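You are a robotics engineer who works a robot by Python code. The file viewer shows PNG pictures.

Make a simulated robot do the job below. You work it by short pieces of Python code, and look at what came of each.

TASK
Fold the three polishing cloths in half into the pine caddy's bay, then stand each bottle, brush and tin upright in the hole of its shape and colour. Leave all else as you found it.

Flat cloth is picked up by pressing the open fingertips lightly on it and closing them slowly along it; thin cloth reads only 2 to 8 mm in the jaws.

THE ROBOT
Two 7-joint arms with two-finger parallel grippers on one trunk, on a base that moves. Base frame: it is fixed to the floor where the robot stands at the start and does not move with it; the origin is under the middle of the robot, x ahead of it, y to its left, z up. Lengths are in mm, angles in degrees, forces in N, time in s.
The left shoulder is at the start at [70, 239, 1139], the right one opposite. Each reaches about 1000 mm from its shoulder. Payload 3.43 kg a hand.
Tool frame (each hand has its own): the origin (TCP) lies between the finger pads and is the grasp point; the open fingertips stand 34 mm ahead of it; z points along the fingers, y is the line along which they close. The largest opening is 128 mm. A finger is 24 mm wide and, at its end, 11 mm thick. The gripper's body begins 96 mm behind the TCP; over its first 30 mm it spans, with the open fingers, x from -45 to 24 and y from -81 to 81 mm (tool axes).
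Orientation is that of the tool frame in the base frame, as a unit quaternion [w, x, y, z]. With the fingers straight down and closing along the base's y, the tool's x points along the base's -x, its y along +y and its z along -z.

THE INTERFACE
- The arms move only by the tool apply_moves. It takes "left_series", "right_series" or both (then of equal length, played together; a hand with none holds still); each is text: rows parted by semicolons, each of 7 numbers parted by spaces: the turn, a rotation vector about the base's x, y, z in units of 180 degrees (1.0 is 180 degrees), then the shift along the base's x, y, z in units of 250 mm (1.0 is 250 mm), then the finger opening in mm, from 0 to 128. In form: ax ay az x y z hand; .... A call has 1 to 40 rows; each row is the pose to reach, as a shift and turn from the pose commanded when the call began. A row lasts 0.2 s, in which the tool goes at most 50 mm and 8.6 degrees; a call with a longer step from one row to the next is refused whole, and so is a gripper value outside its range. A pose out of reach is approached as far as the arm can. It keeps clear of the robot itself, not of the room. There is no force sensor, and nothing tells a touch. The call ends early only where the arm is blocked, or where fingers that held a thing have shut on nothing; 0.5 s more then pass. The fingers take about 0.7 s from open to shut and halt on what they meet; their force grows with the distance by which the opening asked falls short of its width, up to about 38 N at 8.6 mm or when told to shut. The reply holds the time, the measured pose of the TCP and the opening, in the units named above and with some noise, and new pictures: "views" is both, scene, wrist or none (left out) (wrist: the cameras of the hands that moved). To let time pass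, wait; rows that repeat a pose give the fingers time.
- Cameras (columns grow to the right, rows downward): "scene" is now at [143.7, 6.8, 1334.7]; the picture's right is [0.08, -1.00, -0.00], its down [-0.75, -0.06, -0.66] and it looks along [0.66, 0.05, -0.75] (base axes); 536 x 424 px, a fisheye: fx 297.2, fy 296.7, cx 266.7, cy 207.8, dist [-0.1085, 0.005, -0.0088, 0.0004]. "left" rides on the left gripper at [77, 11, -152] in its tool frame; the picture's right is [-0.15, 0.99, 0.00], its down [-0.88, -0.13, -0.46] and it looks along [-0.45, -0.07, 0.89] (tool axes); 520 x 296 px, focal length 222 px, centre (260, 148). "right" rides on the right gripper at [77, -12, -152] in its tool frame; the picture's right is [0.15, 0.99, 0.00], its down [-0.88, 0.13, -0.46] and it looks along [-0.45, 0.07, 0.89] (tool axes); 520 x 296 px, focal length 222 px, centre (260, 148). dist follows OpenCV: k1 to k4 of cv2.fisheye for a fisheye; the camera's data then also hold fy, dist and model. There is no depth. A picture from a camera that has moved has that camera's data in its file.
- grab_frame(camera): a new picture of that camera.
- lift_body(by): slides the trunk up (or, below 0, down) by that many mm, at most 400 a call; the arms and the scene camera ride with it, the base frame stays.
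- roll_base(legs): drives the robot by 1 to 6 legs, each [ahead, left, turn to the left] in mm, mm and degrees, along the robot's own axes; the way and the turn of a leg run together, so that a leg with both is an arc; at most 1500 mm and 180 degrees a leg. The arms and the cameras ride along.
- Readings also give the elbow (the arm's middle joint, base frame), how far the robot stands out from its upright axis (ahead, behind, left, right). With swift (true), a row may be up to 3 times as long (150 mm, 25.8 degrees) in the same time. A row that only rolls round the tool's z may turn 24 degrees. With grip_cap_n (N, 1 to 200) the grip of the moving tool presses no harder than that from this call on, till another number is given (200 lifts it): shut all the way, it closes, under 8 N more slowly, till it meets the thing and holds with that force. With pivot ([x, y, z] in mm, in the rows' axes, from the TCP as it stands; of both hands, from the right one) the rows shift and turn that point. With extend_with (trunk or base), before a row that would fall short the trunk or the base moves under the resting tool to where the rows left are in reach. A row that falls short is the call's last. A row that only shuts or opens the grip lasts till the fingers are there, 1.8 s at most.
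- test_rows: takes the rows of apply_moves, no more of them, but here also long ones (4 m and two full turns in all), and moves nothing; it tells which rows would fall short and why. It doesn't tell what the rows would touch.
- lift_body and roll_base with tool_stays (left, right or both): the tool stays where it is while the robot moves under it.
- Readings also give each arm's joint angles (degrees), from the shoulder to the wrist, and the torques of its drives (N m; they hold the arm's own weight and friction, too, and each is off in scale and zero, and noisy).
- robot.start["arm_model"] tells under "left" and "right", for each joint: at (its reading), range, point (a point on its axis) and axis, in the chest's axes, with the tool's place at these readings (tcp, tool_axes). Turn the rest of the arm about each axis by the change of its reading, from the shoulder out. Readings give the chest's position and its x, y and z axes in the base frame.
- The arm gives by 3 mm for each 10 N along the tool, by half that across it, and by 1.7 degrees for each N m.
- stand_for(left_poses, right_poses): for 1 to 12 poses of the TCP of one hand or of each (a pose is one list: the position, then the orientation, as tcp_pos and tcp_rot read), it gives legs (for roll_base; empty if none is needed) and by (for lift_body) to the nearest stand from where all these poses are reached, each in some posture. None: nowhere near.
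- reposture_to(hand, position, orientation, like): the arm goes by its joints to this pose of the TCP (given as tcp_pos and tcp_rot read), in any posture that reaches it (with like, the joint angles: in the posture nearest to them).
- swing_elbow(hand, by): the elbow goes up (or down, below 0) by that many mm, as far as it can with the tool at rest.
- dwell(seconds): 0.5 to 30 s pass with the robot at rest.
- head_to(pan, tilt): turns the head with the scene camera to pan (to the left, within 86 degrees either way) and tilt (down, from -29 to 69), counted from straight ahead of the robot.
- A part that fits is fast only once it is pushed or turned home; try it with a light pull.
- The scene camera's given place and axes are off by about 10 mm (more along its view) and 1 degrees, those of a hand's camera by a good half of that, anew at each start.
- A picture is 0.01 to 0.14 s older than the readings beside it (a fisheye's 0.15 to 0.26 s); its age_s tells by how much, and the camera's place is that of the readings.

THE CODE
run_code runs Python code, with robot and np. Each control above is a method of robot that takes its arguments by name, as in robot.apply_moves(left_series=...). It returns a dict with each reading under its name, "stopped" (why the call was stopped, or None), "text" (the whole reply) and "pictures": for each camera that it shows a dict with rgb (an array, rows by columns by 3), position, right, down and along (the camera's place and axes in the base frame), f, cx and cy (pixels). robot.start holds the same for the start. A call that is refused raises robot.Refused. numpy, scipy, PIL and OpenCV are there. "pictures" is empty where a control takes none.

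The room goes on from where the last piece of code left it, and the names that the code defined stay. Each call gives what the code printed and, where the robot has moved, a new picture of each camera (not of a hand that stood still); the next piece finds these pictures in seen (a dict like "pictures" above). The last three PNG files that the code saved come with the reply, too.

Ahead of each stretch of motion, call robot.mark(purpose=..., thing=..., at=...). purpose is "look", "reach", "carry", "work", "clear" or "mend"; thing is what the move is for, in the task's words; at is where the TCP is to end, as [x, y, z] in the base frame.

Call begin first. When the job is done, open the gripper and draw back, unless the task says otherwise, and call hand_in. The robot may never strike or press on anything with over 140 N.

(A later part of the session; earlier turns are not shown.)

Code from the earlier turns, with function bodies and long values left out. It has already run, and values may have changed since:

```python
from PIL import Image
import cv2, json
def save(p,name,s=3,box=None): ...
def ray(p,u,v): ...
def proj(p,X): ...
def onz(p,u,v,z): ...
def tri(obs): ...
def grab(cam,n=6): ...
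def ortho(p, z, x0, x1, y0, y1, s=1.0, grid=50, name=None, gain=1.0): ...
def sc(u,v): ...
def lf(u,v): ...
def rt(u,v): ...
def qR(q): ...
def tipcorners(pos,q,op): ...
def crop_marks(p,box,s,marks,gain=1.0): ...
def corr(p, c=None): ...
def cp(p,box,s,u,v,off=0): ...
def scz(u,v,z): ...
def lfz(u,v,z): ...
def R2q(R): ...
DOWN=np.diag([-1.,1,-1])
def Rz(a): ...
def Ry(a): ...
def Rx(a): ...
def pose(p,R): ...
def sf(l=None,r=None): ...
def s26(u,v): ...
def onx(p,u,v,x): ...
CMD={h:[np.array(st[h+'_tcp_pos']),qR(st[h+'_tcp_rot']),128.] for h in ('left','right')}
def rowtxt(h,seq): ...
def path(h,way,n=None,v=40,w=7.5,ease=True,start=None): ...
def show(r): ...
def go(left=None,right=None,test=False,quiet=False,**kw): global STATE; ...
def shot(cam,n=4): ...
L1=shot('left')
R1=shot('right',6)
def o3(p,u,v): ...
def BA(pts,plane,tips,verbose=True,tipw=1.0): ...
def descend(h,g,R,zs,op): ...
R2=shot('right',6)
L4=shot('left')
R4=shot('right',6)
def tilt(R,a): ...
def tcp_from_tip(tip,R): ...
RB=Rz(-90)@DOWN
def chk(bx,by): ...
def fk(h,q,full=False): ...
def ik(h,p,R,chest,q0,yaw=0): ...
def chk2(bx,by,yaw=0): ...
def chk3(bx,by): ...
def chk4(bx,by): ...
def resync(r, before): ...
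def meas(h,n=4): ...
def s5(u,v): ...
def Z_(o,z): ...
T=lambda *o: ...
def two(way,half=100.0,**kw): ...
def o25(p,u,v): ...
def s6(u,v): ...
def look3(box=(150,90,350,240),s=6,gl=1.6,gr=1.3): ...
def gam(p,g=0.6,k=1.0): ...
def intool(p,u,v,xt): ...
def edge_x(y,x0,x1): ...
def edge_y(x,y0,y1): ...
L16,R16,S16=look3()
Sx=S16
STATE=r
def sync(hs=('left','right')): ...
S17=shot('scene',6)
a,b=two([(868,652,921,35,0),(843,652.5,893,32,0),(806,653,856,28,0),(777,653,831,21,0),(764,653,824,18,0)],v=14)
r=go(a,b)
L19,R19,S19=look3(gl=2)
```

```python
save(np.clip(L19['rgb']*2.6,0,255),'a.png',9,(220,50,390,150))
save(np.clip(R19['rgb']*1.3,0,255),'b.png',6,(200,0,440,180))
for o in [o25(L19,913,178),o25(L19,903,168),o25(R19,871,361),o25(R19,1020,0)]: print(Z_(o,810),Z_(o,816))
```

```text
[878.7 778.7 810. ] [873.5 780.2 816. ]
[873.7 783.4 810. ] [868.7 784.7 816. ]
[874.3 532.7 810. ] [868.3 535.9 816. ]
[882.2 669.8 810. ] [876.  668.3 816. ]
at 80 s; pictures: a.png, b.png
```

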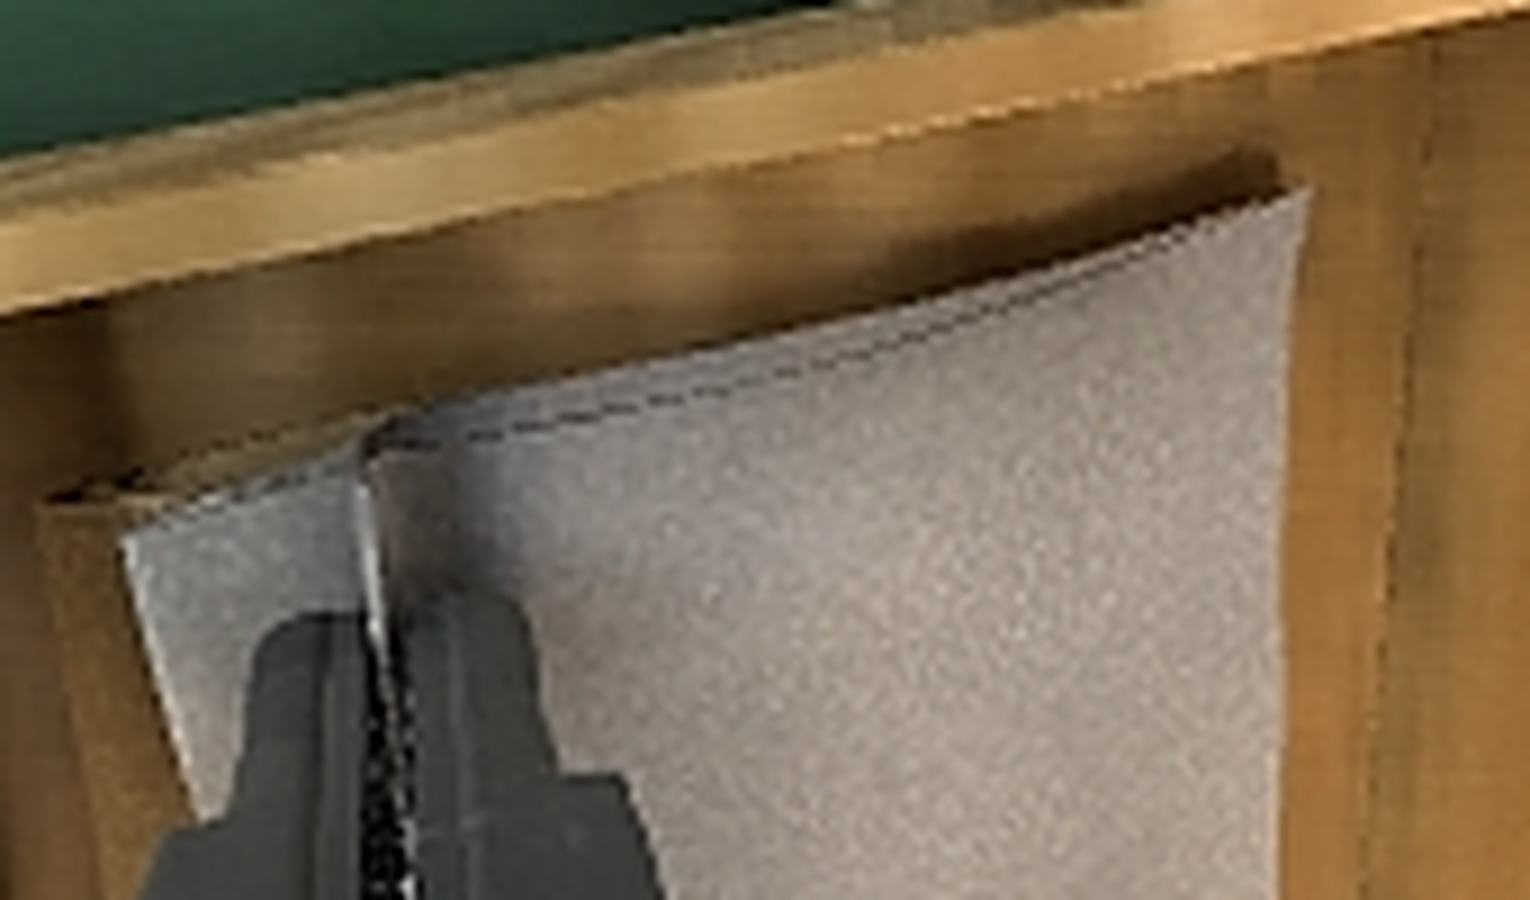

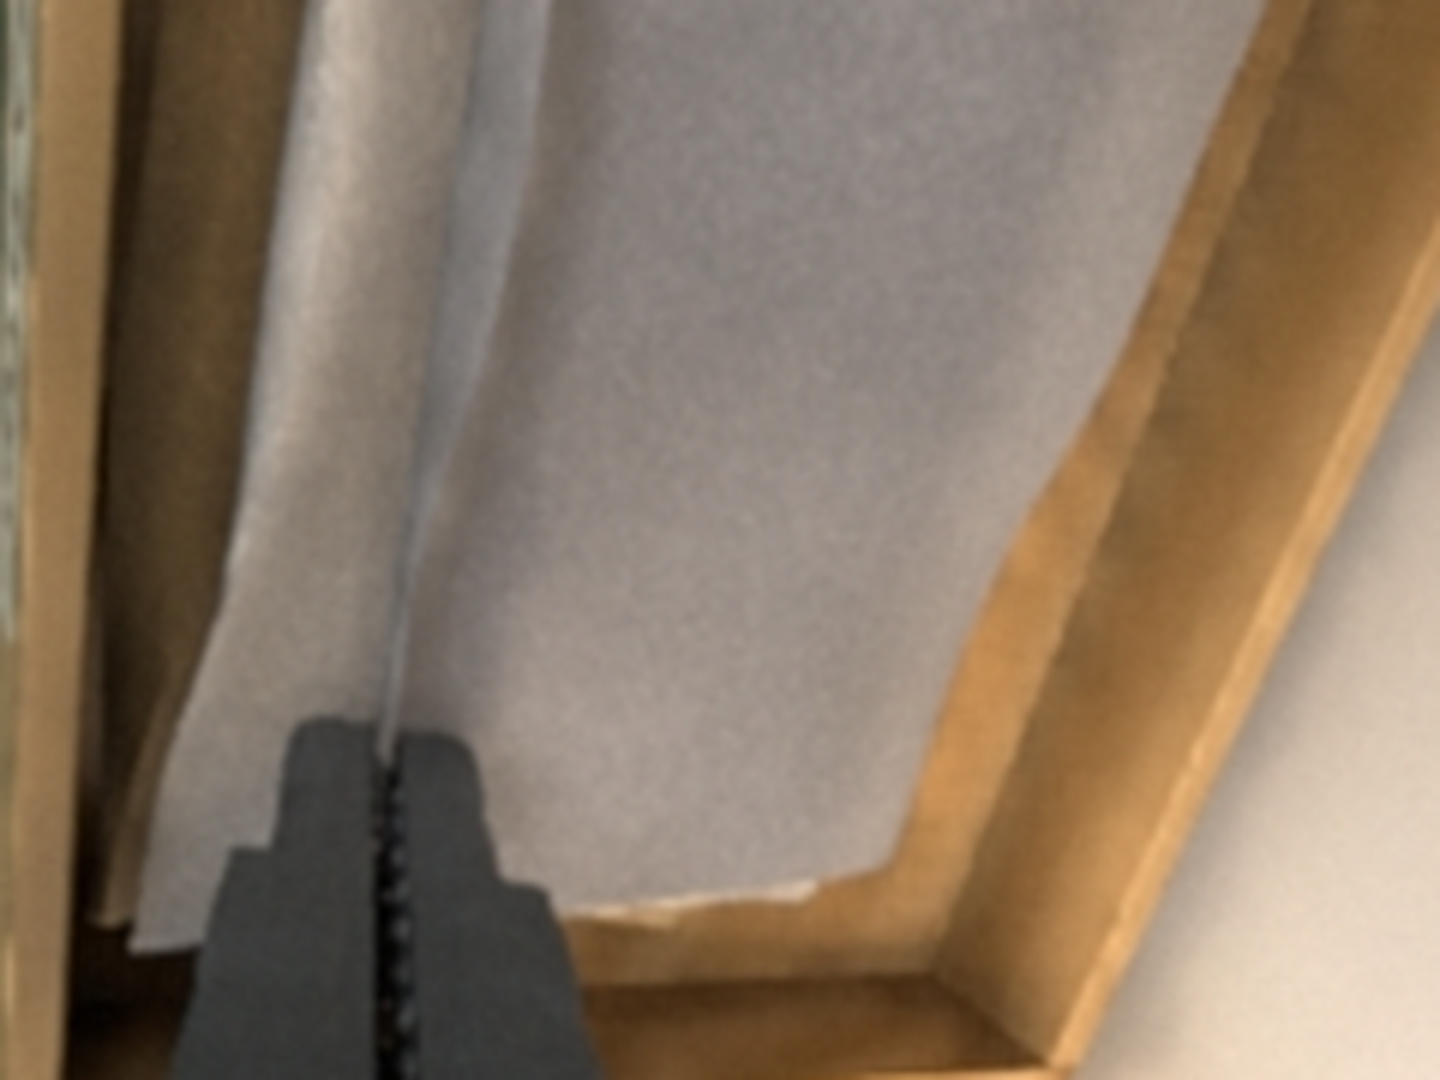

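```python
robot.mark(purpose='clear',thing='grey polishing cloth',at=[730,752,915])
a0,b0=two([(764,653,824,18,22)],raw=True)
a,b=two([(758,653,848,17,24),(740,651,884,15,34)],v=22,ease=False)
r=go(a0+a,b0+b)
L20,R20,S20=look3(gl=2)
```

```text
left [731.3, 750.7, 916.6] err [ 0.1 -0.3 -0.2] [-0.1  0.2 -0.2] open 34.2 q [89.7, 46.9, -87.7, 108.0, 77.3, -84.7, -28.9] tau [23.37, -0.36, 11.54, -1.63, -0.02, 0.22, 0.08] elb [474.0, 1028.0, 1136.1]
right [731.6, 550.4, 917.6] err [ 0.4 -0.6  0.8] [-0.2 -0.  -0.1] open 34.4 q [88.4, 9.3, -85.9, 91.5, -106.6, 91.9, -8.5] tau [37.78, -1.05, 10.17, -0.28, 0.16, 0.02, -0.1] elb [587.0, 222.0, 1127.0]
t 82.4 stopped None base [84.8, 494.7, 0.1] chest [93.9, 498.8, 1135.7]
at 82 s; pictures: scene, right, left, a.png, b.png, c.png
```

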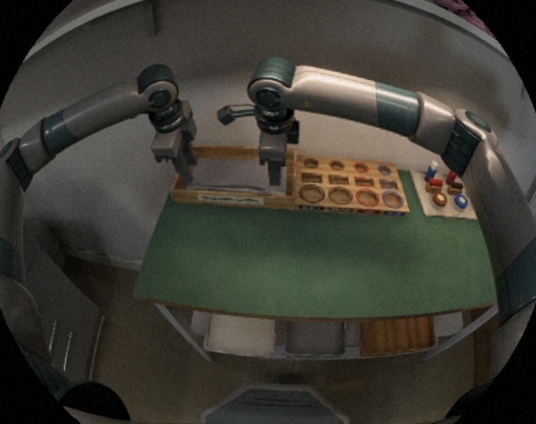

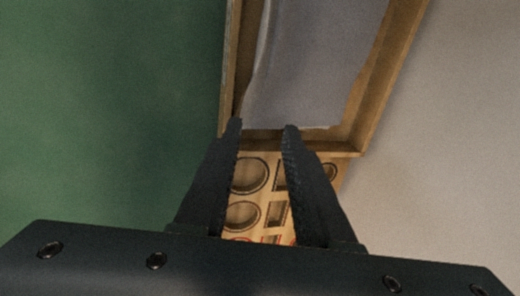

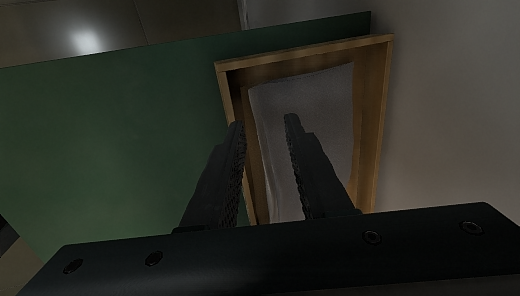

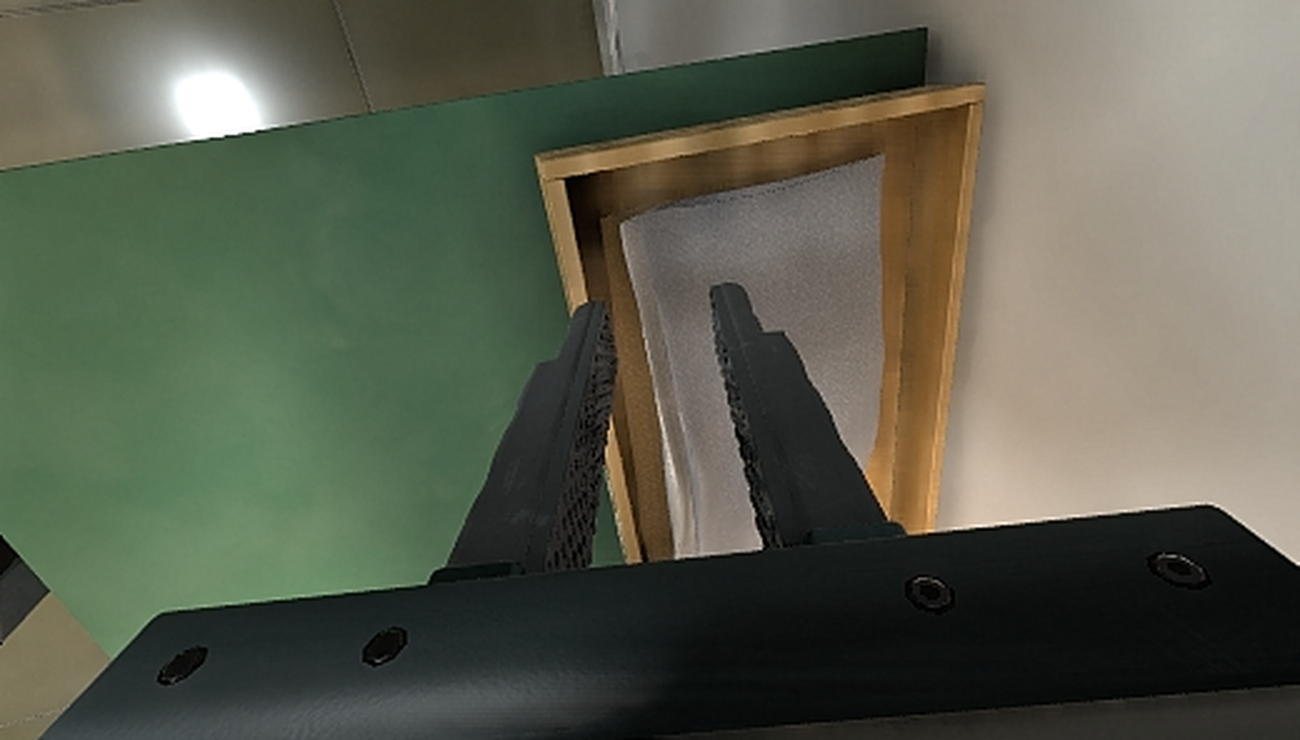

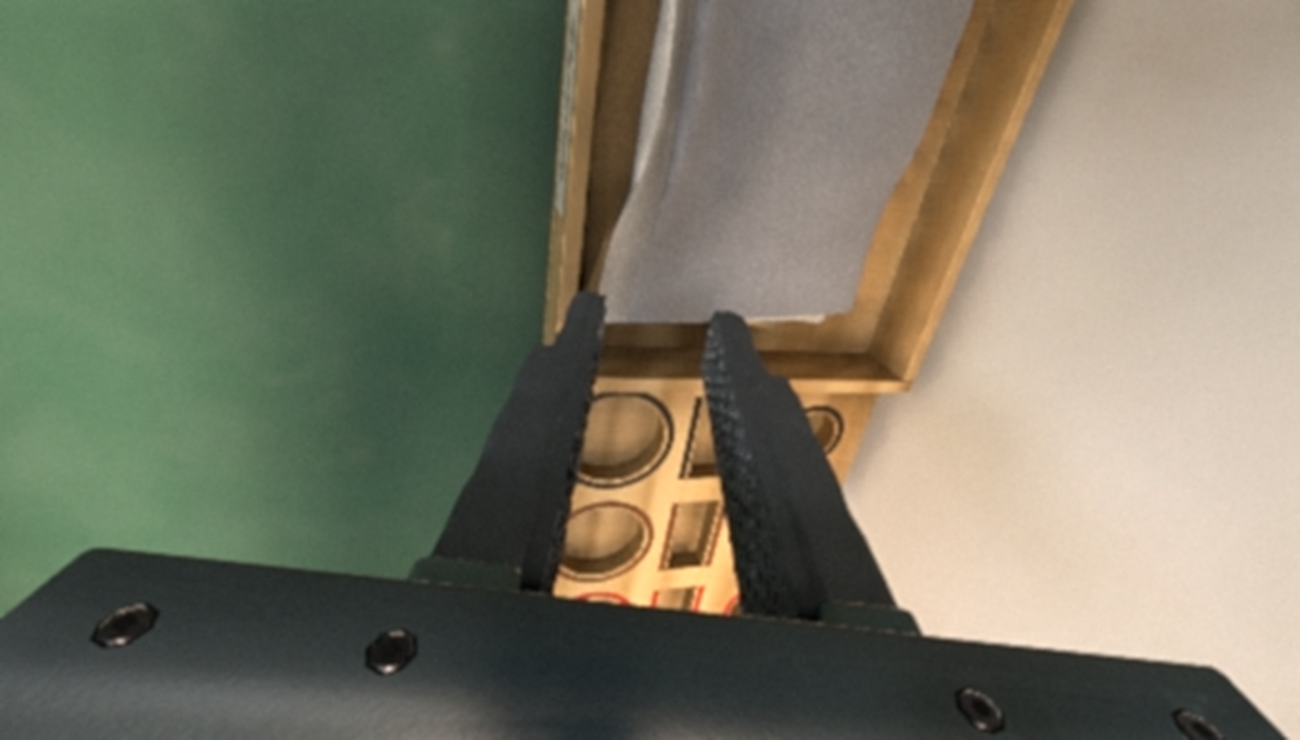

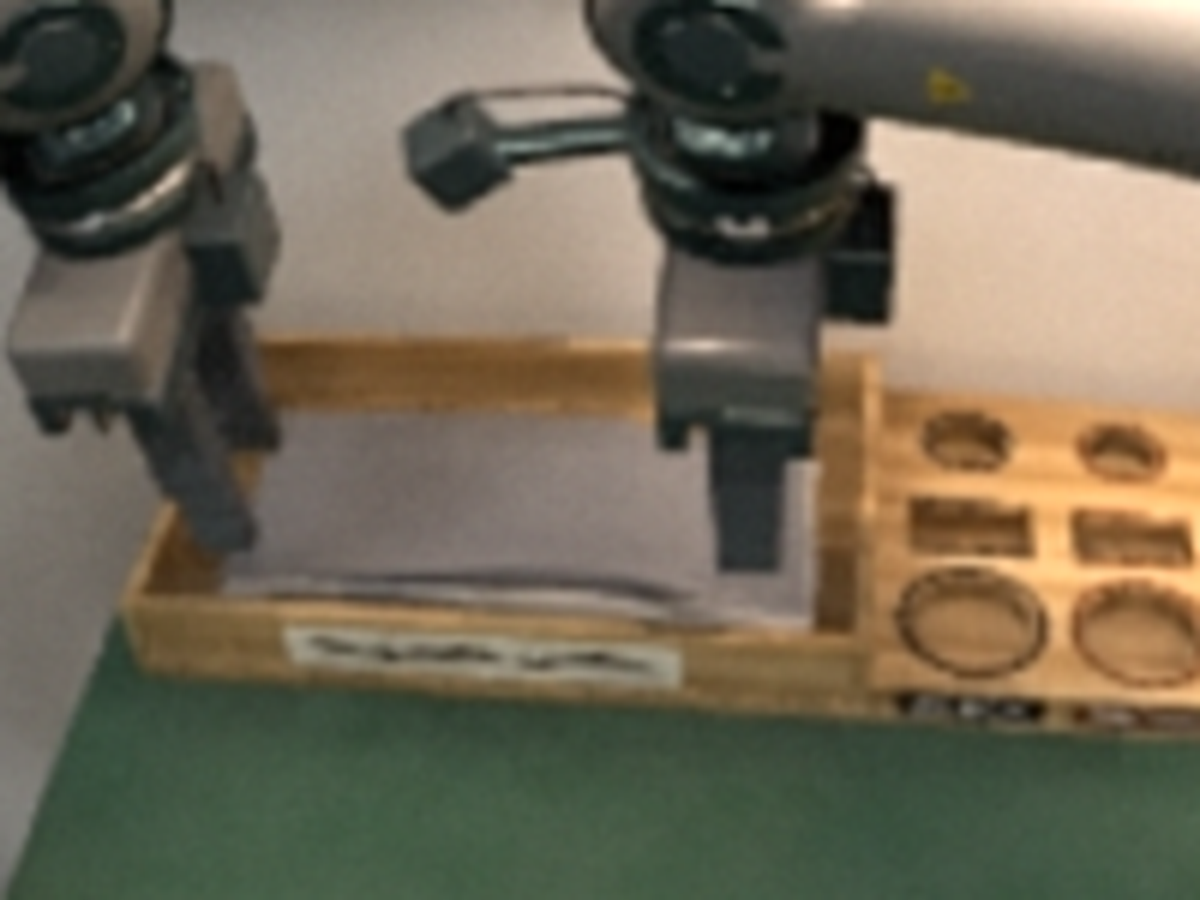

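```python
save(np.clip(L4['rgb']*1.4,0,255),'a.png',7,(355,0,520,215))
save(np.clip(L1['rgb']*1.4,0,255),'b.png',7,(385,0,520,215))
save(np.clip(R4['rgb']*1.3,0,255),'c.png',7,(340,0,520,190))
```

```text
at 82 s; pictures: a.png, b.png, c.png
```

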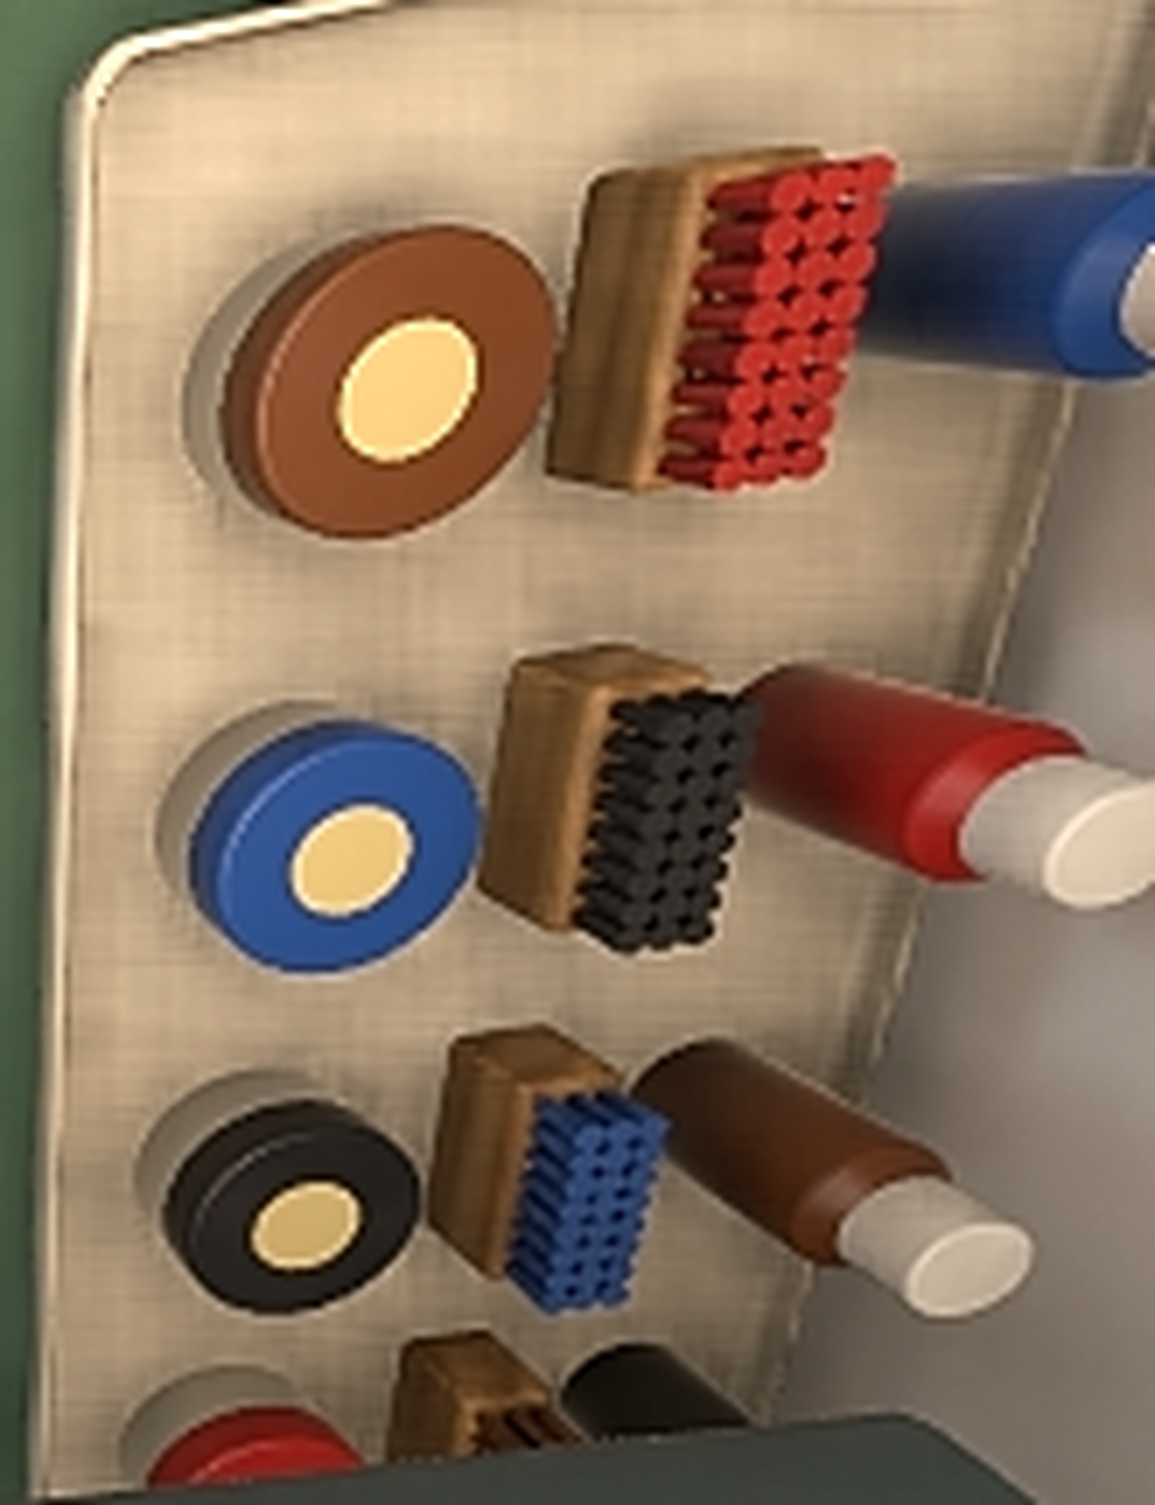

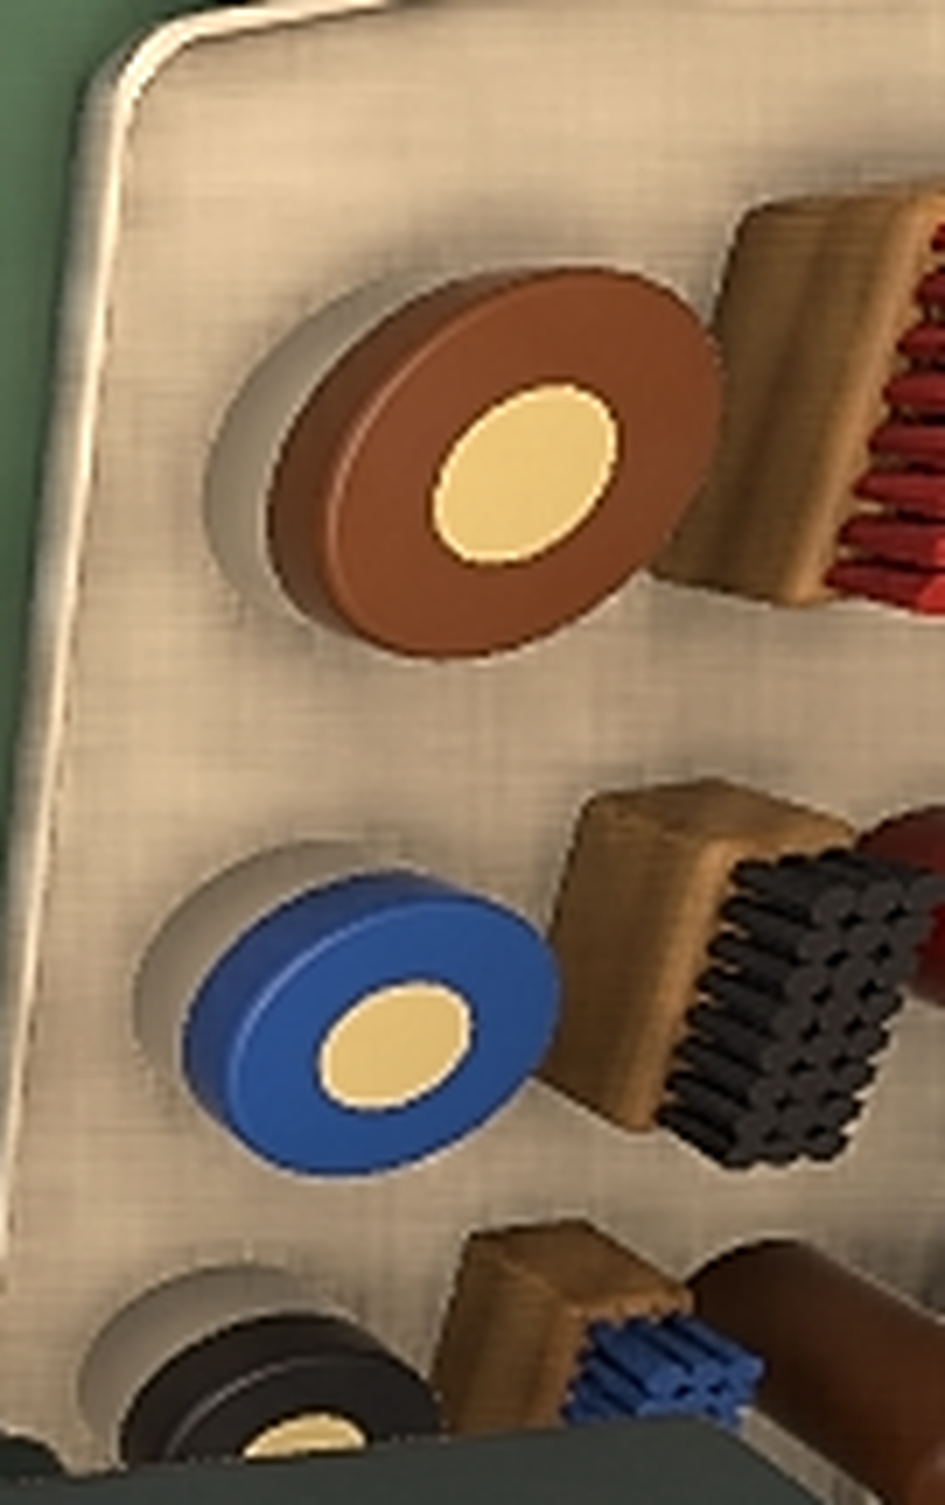

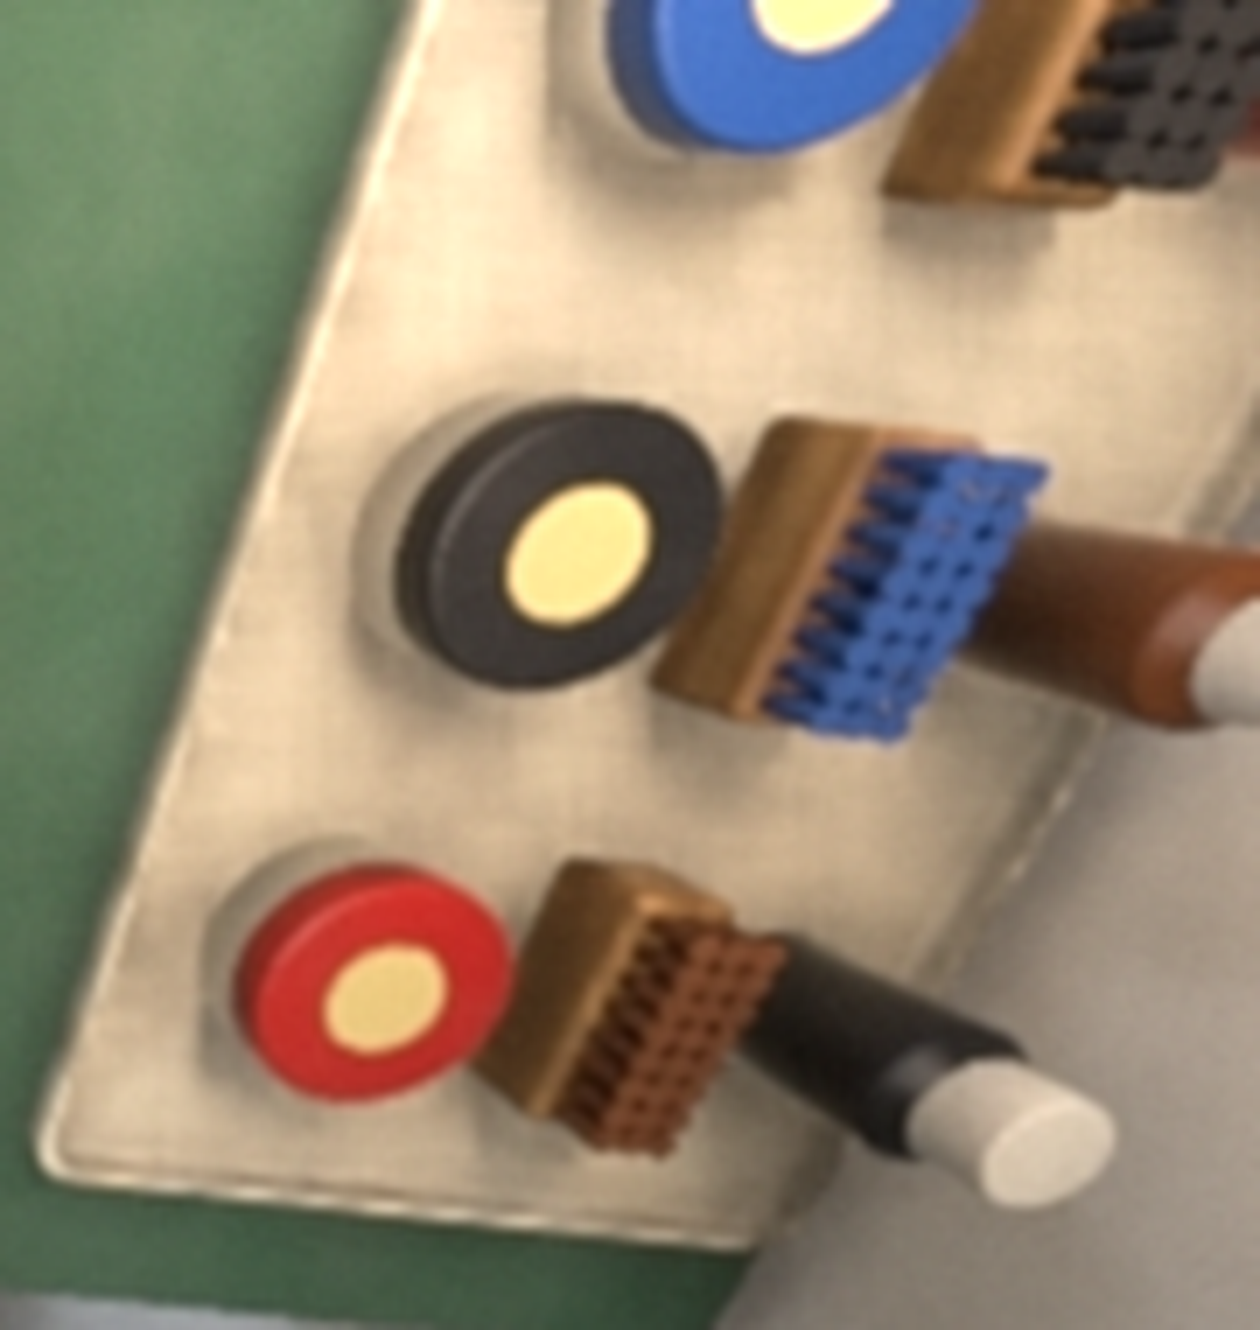

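```python
l4=lambda u,v: cp(L4,(355,0),7,u,v); l1=lambda u,v: cp(L1,(385,0),7,u,v); r4=lambda u,v: cp(R4,(340,0),7,u,v)
print('tin brown',T(l4(409,390),l1(526,474),sc(957,236)))
print('tin blue',T(l4(352,860),l1(396,1046),sc(1086,241)))
print('tin black',T(l4(306,1226),r4(578,555),o3(R1,1394,305)))
print('tin red',T(r4(385,998),o3(R1,1269,526),o3(R2,1448,639),sc(1342,260)))
print('cap brown',T(l4(970,1268),lf(139,717),sc(1213,118)))
print('cap black',T(r4(1050,1157),sc(1328,130)))
print('cap red',T(l4(1118,845),sc(1092,110)), scz(970,105,874))
print('brush black top near corner +y',T(l4(592,690),l1(710,840)),' -y',T(l4(558,930),l1(640,1130),r4(985,195)))
print('brush black bottom +y',T(l4(514,660),l1(585,800)),'-y',T(l4(480,885),r4(882,192)))
print('brush black far top +y',T(l4(706,672),l1(852,832)))
print('brush blue bottom +y',T(l4(450,1040),r4(772,420),l1(468,1236)),'-y',T(l4(428,1205),r4(653,682)))
print('brush blue top +y',T(l4(522,1090),r4(878,435),l1(575,1305)),'-y',T(l4(492,1280),r4(738,718)),'far',T(l4(626,1070),r4(980,445),l1(692,1295)))
print('bristle',T(l4(655,1122),r4(1030,475),l1(745,1365)))
def circ(c,r,z,n=48):
    a=np.linspace(0,2*np.pi,n+1); return np.stack([c[0]+r*np.cos(a),c[1]+r*np.sin(a),np.full(n+1,z)],1)
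def rect(c,lx,ly,z,yaw=0):
    q=np.array([[-1,-1],[1,-1],[1,1],[-1,1],[-1,-1]])*[lx/2,ly/2]; q=q@Rz(yaw)[:2,:2].T
    return np.c_[q+np.array(c[:2]),np.full(5,z)]
def overlay(p,polys,box,s,name=None,gain=1.4,col=(0,255,0)):
    im=crop_marks(p,box,s,[],gain); pc=corr(p)
    for P_ in polys:
        uv=(proj(pc,P_)-np.array(box[:2])+.5)*s-.5
        cv2.polylines(im,[np.round(uv*16).astype(np.int32)],False,col,1,cv2.LINE_AA,4)
    if name: Image.fromarray(im).save(name)
    return im
polys=[]
for y in (91.6,5.5,-80.4,-166.5):
    polys+=[circ((760,y),25,834),circ((760,y),25,824),circ((760,y),24.5,806),circ((859,y),14,806),circ((859,y),14,853),circ((859,y),10,874),rect((812,y),22,50,806),rect((812,y),22,50,830)]
overlay(L4,polys,(355,0,520,215),7,'a.png');overlay(R4,polys,(340,0,520,190),7,'b.png');
```

```text
tin brown (array([760.7,  91.4, 833.2]), [0.8, 0.1, 0.9])
tin blue (array([759.1,   6.4, 835.3]), [0.9, 0.1, 1.0])
tin black (array([759.3, -80.4, 834.7]), [0.4, 0.2, 0.2])
tin red (array([ 759.9, -166.8,  832.7]), [0.5, 0.1, 0.6, 0.8])
cap brown (array([859.4, -81. , 874. ]), [1.1, 0.7, 0.4])
cap black (array([ 865.2, -168.5,  868.9]), [0.8, 0.8])
cap red (array([860.4,   4.9, 873.6]), [0.5, 0.5]) [859.   91.1 874. ]
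brush black top near corner +y (array([807.4,  28.5, 824.9]), [0.5, 0.5])  -y (array([805.5, -20.2, 828.8]), [0.6, 1.1, 1.7])
brush black bottom +y (array([806.3,  28.8, 803.8]), [0.1, 0.1]) -y (array([804.9, -19.2, 806.3]), [0.1, 0.1])
brush black far top +y (array([824.3,  29.2, 828.9]), [0.2, 0.2])
brush blue bottom +y (array([803.2, -56.2, 807.2]), [0.2, 0.1, 0.2]) -y (array([ 807.8, -105.3,  802.2]), [0.0, 0.0])
brush blue top +y (array([804.6, -56.4, 829.4]), [0.8, 0.1, 0.7]) -y (array([ 803.5, -105.2,  831.5]), [0.5, 0.5]) far (array([824. , -56. , 829.5]), [1.0, 1.0, 0.4])
bristle (array([820.6, -59.3, 844.2]), [0.5, 0.7, 0.2])
at 82 s; pictures: a.png, b.png
```

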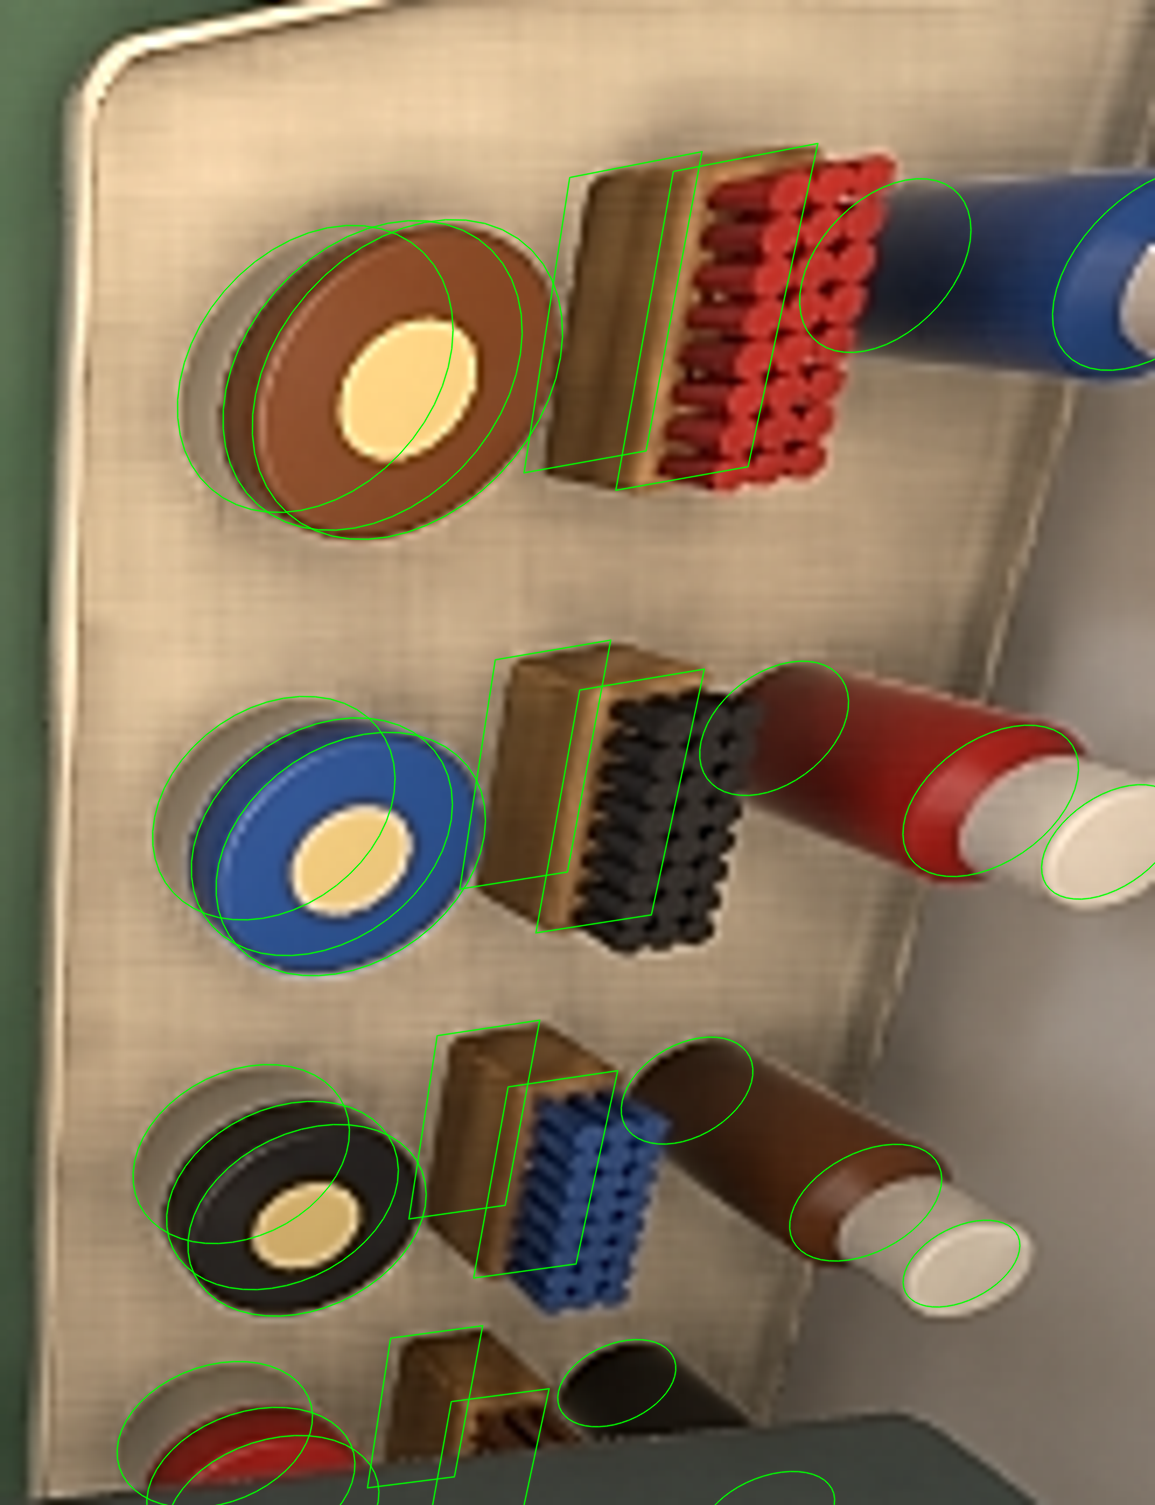

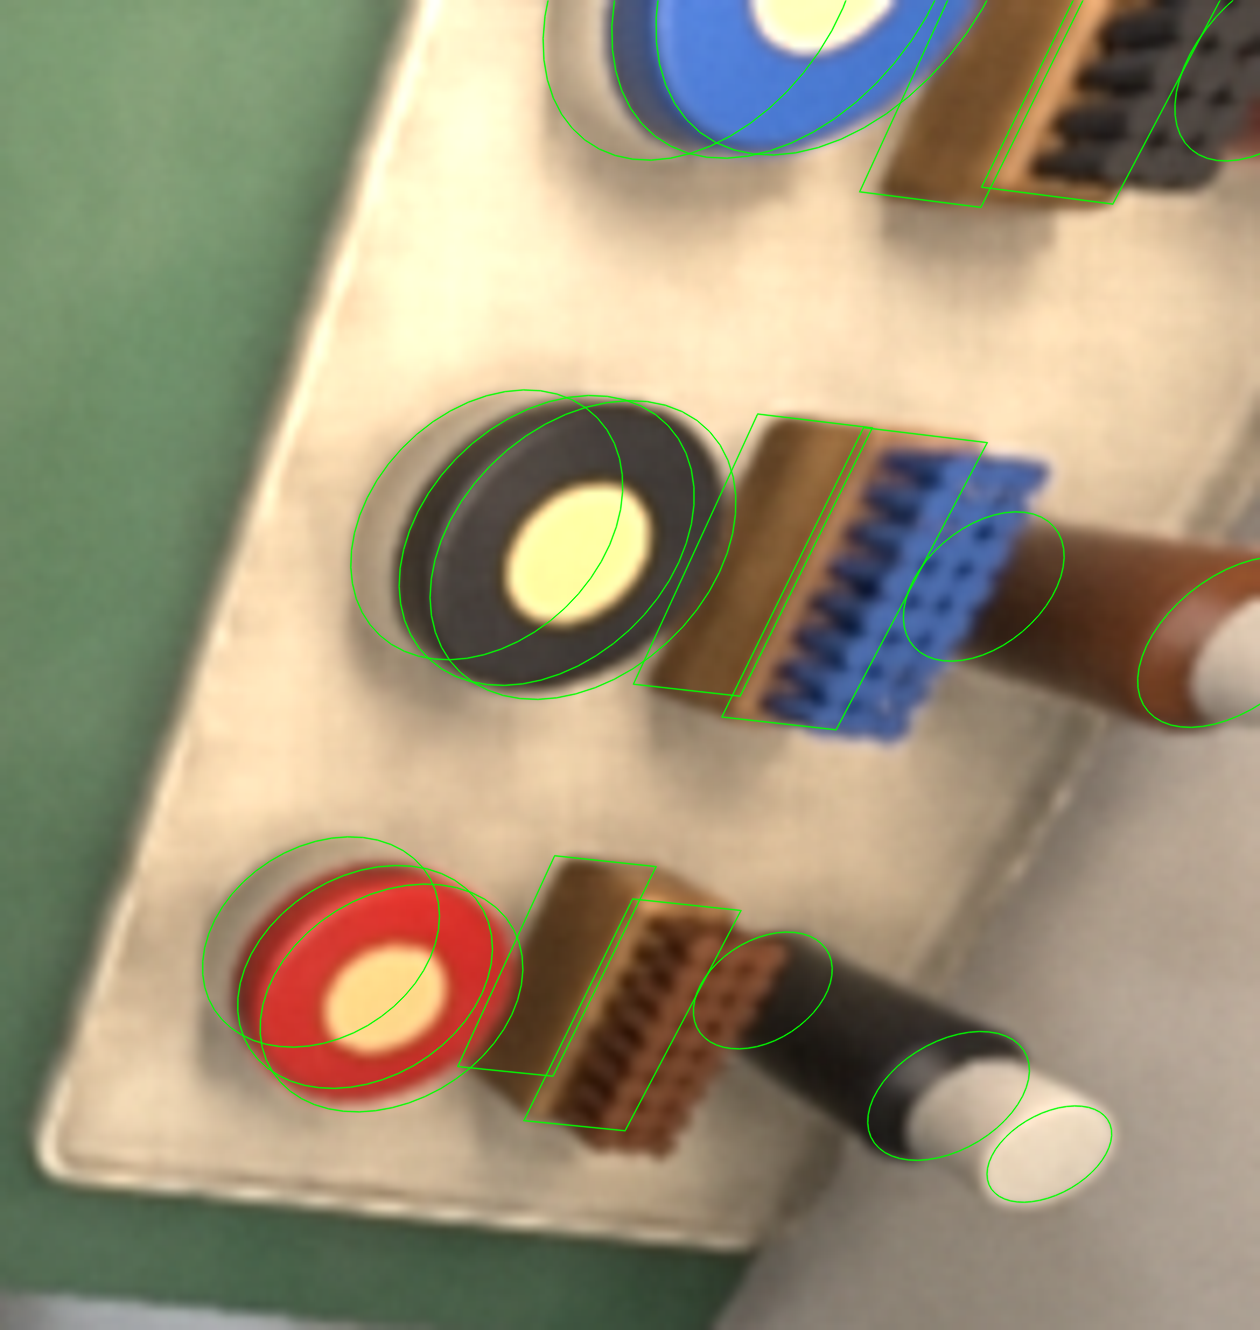

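```python
def chk5(dx,dy):
    off=np.array([dx,dy,0.]); print('== move',dx,dy)
    Lp=(np.array([520,900,950.]),RB,60)
    seq=[([740,350,900],20),([863,-164,900],20),([863,-164,832],20),([868,462,900],20),([868,462,832],20),([813,-164,880],0),([813,-164,822],0),([808,462,880],0),([808,462,824],0),([760,-164,822],0),([750,462,824],0)]
    Rr=[(tcp_from_tip(p,tilt(DOWN,t))-off,tilt(DOWN,t),50) for p,t in seq]
    go([Lp]*len(Rr),Rr,test=True)
    q0=np.array(STATE['right_joint angles']); ch=np.array(STATE['chest position'])
    for (p,R,g),s in zip(Rr,seq):
        q,e,P_=ik('right',p,R,ch,q0); print(s,q.round().astype(int),round(e),'elbow',(P_[3]+ch+off).round())
chk5(25,-120); chk5(25,-170)
```

```text
== move 25 -120
Traceback (most recent call last):
  File "code43", line 11, in <module>
    chk5(25,-120); chk5(25,-170)
    ~~~~^^^^^^^^^
  File "code43", line 7, in chk5
    go([Lp]*len(Rr),Rr,test=True)
    ~~^^^^^^^^^^^^^^^^^^^^^^^^^^^
  File "code9", line 46, in go
    r=robot.test_rows(**a); print(r['text']); return r
Refused: row 11 goes too far
at 82 s; pictures: scene
```

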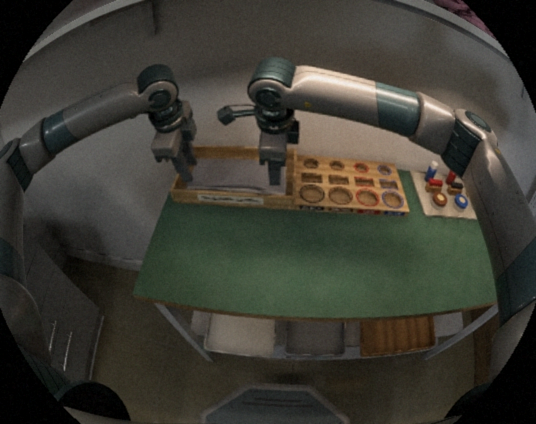

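```python
def chk5(dx,dy):
    off=np.array([dx,dy,0.]); print('== move',dx,dy)
    Lp=(np.array([520,900,950.]),RB,60)
    seq=[([740,350,900],20),([863,-164,900],20),([863,-164,832],20),([813,-164,880],0),([813,-164,822],0),([760,-164,822],0),([868,462,900],20),([868,462,832],20),([808,462,880],0),([808,462,824],0),([750,462,824],0)]
    Rr=[(tcp_from_tip(p,tilt(DOWN,t))-off,tilt(DOWN,t),50) for p,t in seq]
    go([Lp]*len(Rr),Rr,test=True)
    q0=np.array(STATE['right_joint angles']); ch=np.array(STATE['chest position'])
    for (p,R,g),s in zip(Rr,seq):
        q,e,P_=ik('right',p,R,ch,q0); print(s,q.round().astype(int),round(e),'elbow',(P_[3]+ch+off).round())
chk5(25,-120); chk5(25,-170)
```

```text
== move 25 -120
every row is in reach
([740, 350, 900], 20) [  96   21  -95  108 -106   85  -92] 0 elbow [ 594.   17. 1176.]
([863, -164, 900], 20) [  87   58  -83   72  -98   75 -166] 0 elbow [ 436. -208. 1129.]
([863, -164, 832], 20) [  82   58  -85   71  -98   68 -166] 0 elbow [ 436. -207. 1104.]
([813, -164, 880], 0) [  91   52  -90   60  -90   91 -172] 1 elbow [ 475. -177. 1142.]
([813, -164, 822], 0) [  86   52  -91   59  -90   85 -172] 1 elbow [ 475. -176. 1118.]
([760, -164, 822], 0) [  82   60  -85   74  -93   88 -166] 0 elbow [ 426. -215. 1107.]
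([868, 462, 900], 20) [  93    1  -93   68 -105   81 -112] 0 elbow [ 612.  166. 1158.]
([868, 462, 832], 20) [  89    0  -97   67 -107   76 -110] 0 elbow [ 613.  168. 1124.]
([808, 462, 880], 0) [  88   -2  -83   58  -95   95 -120] 0 elbow [ 611.  188. 1126.]
([808, 462, 824], 0) [  84   -2  -86   57  -97   90 -121] 0 elbow [ 609.  189. 1096.]
([750, 462, 824], 0) [  84    2  -87   74  -96   91 -109] 0 elbow [ 611.  154. 1094.]
== move 25 -170
every row is in reach
([740, 350, 900], 20) [  96   14  -95  103 -105   85  -90] 0 elbow [ 605.   15. 1176.]
([863, -164, 900], 20) [  88   57  -85   78  -99   75 -159] 0 elbow [ 445. -252. 1132.]
([863, -164, 832], 20) [  83   57  -88   77 -100   68 -158] 0 elbow [ 445. -251. 1109.]
([813, -164, 880], 0) [  87   51  -83   66  -94   94 -165] 0 elbow [ 481. -222. 1127.]
([813, -164, 822], 0) [  83   51  -84   66  -94   89 -165] 0 elbow [ 480. -221. 1103.]
([760, -164, 822], 0) [  82   58  -85   80  -94   88 -158] 0 elbow [ 435. -258. 1106.]
([868, 462, 900], 20) [  93   -6  -92   59 -105   81 -113] 0 elbow [ 606.  170. 1156.]
([868, 462, 832], 20) [  88   -7  -96   58 -107   76 -112] 0 elbow [ 605.  172. 1120.]
([808, 462, 880], 0) [  88  -10  -83   48  -96   94 -123] 0 elbow [ 600.  196. 1129.]
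([808, 462, 824], 0) [  84  -10  -86   47  -98   90 -123] 0 elbow [ 598.  197. 1098.]
([750, 462, 824], 0) [  84   -5  -87   66  -97   91 -110] 0 elbow [ 606.  156. 1094.]
at 82 s; pictures: scene
```

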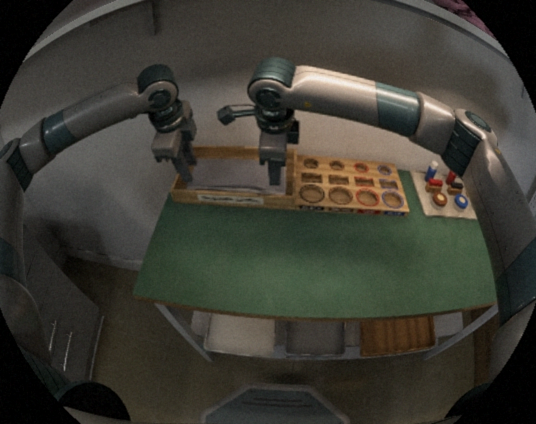

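```python
robot.mark(purpose='reach',thing='blue bottle',at=[851,94,864])
pre={h:(np.array(STATE[h+'_tcp_pos'])-CMD[h][0]) for h in CMD}
r=robot.roll_base(legs=[[22,-160,0]]); STATE=r
sync(); show(r)
if not r['stopped']:
    RT20=tilt(DOWN,20)
    pl=path('left',[([640,680,935],tilt(RB,6),50),([560,740,940],RB,60)],n=14)
    pr=path('right',[(tcp_from_tip([800,330,905],RT20),RT20,48)],n=14)
    go(pl,pr,test=True); r=go(pl,pr)
    R21=shot('right',8);S21=shot('scene',10)
    save(np.clip(R21['rgb']*1.2,0,255),'a.png',3);save(np.clip(S21['rgb']*1.5,0,255),'c.png',4,(100,80,500,300))
```

```text
left [752.1, 591.4, 917.1] err [0. 0. 0.] [0. 0. 0.] open 34.2 q [89.7, 46.9, -87.6, 108.0, 77.3, -84.7, -28.9] tau [23.13, -0.72, 10.58, -1.57, -0.1, 0.28, 0.1] elb [494.0, 868.0, 1136.0]
right [752.8, 391.1, 917.9] err [0. 0. 0.] [0. 0. 0.] open 34.4 q [88.4, 9.3, -85.9, 91.5, -106.6, 91.9, -8.6] tau [37.13, -0.43, 10.07, 0.0, 0.11, -0.04, -0.11] elb [609.0, 62.0, 1127.0]
t 84.6 stopped None base [113.0, 336.8, 0.3] chest [115.3, 338.3, 1135.7]
every row is in reach
left [560.1, 740.6, 939.7] err [ 0.1  0.6 -0.3] [ 0.2  0.1 -0.2] open 60.3 q [91.9, 74.5, -84.9, 126.3, 94.2, -95.4, -38.4] tau [13.27, -0.47, 10.26, -1.89, 0.11, 0.16, 0.11] elb [323.0, 981.0, 1145.0]
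right [788.5, 330.5, 937.3] err [0.1 0.5 0.4] [0.  0.2 0. ] open 46.4 q [95.3, 16.7, -93.6, 94.3, -104.8, 83.4, -100.9] tau [37.79, -0.87, 10.1, -1.07, 0.07, -0.01, -0.05] elb [600.0, 7.0, 1174.0]
t 88.7 stopped None base [112.9, 336.8, 0.3] chest [114.4, 338.4, 1136.8]
at 89 s; pictures: scene, right, left, a.png, c.png
```

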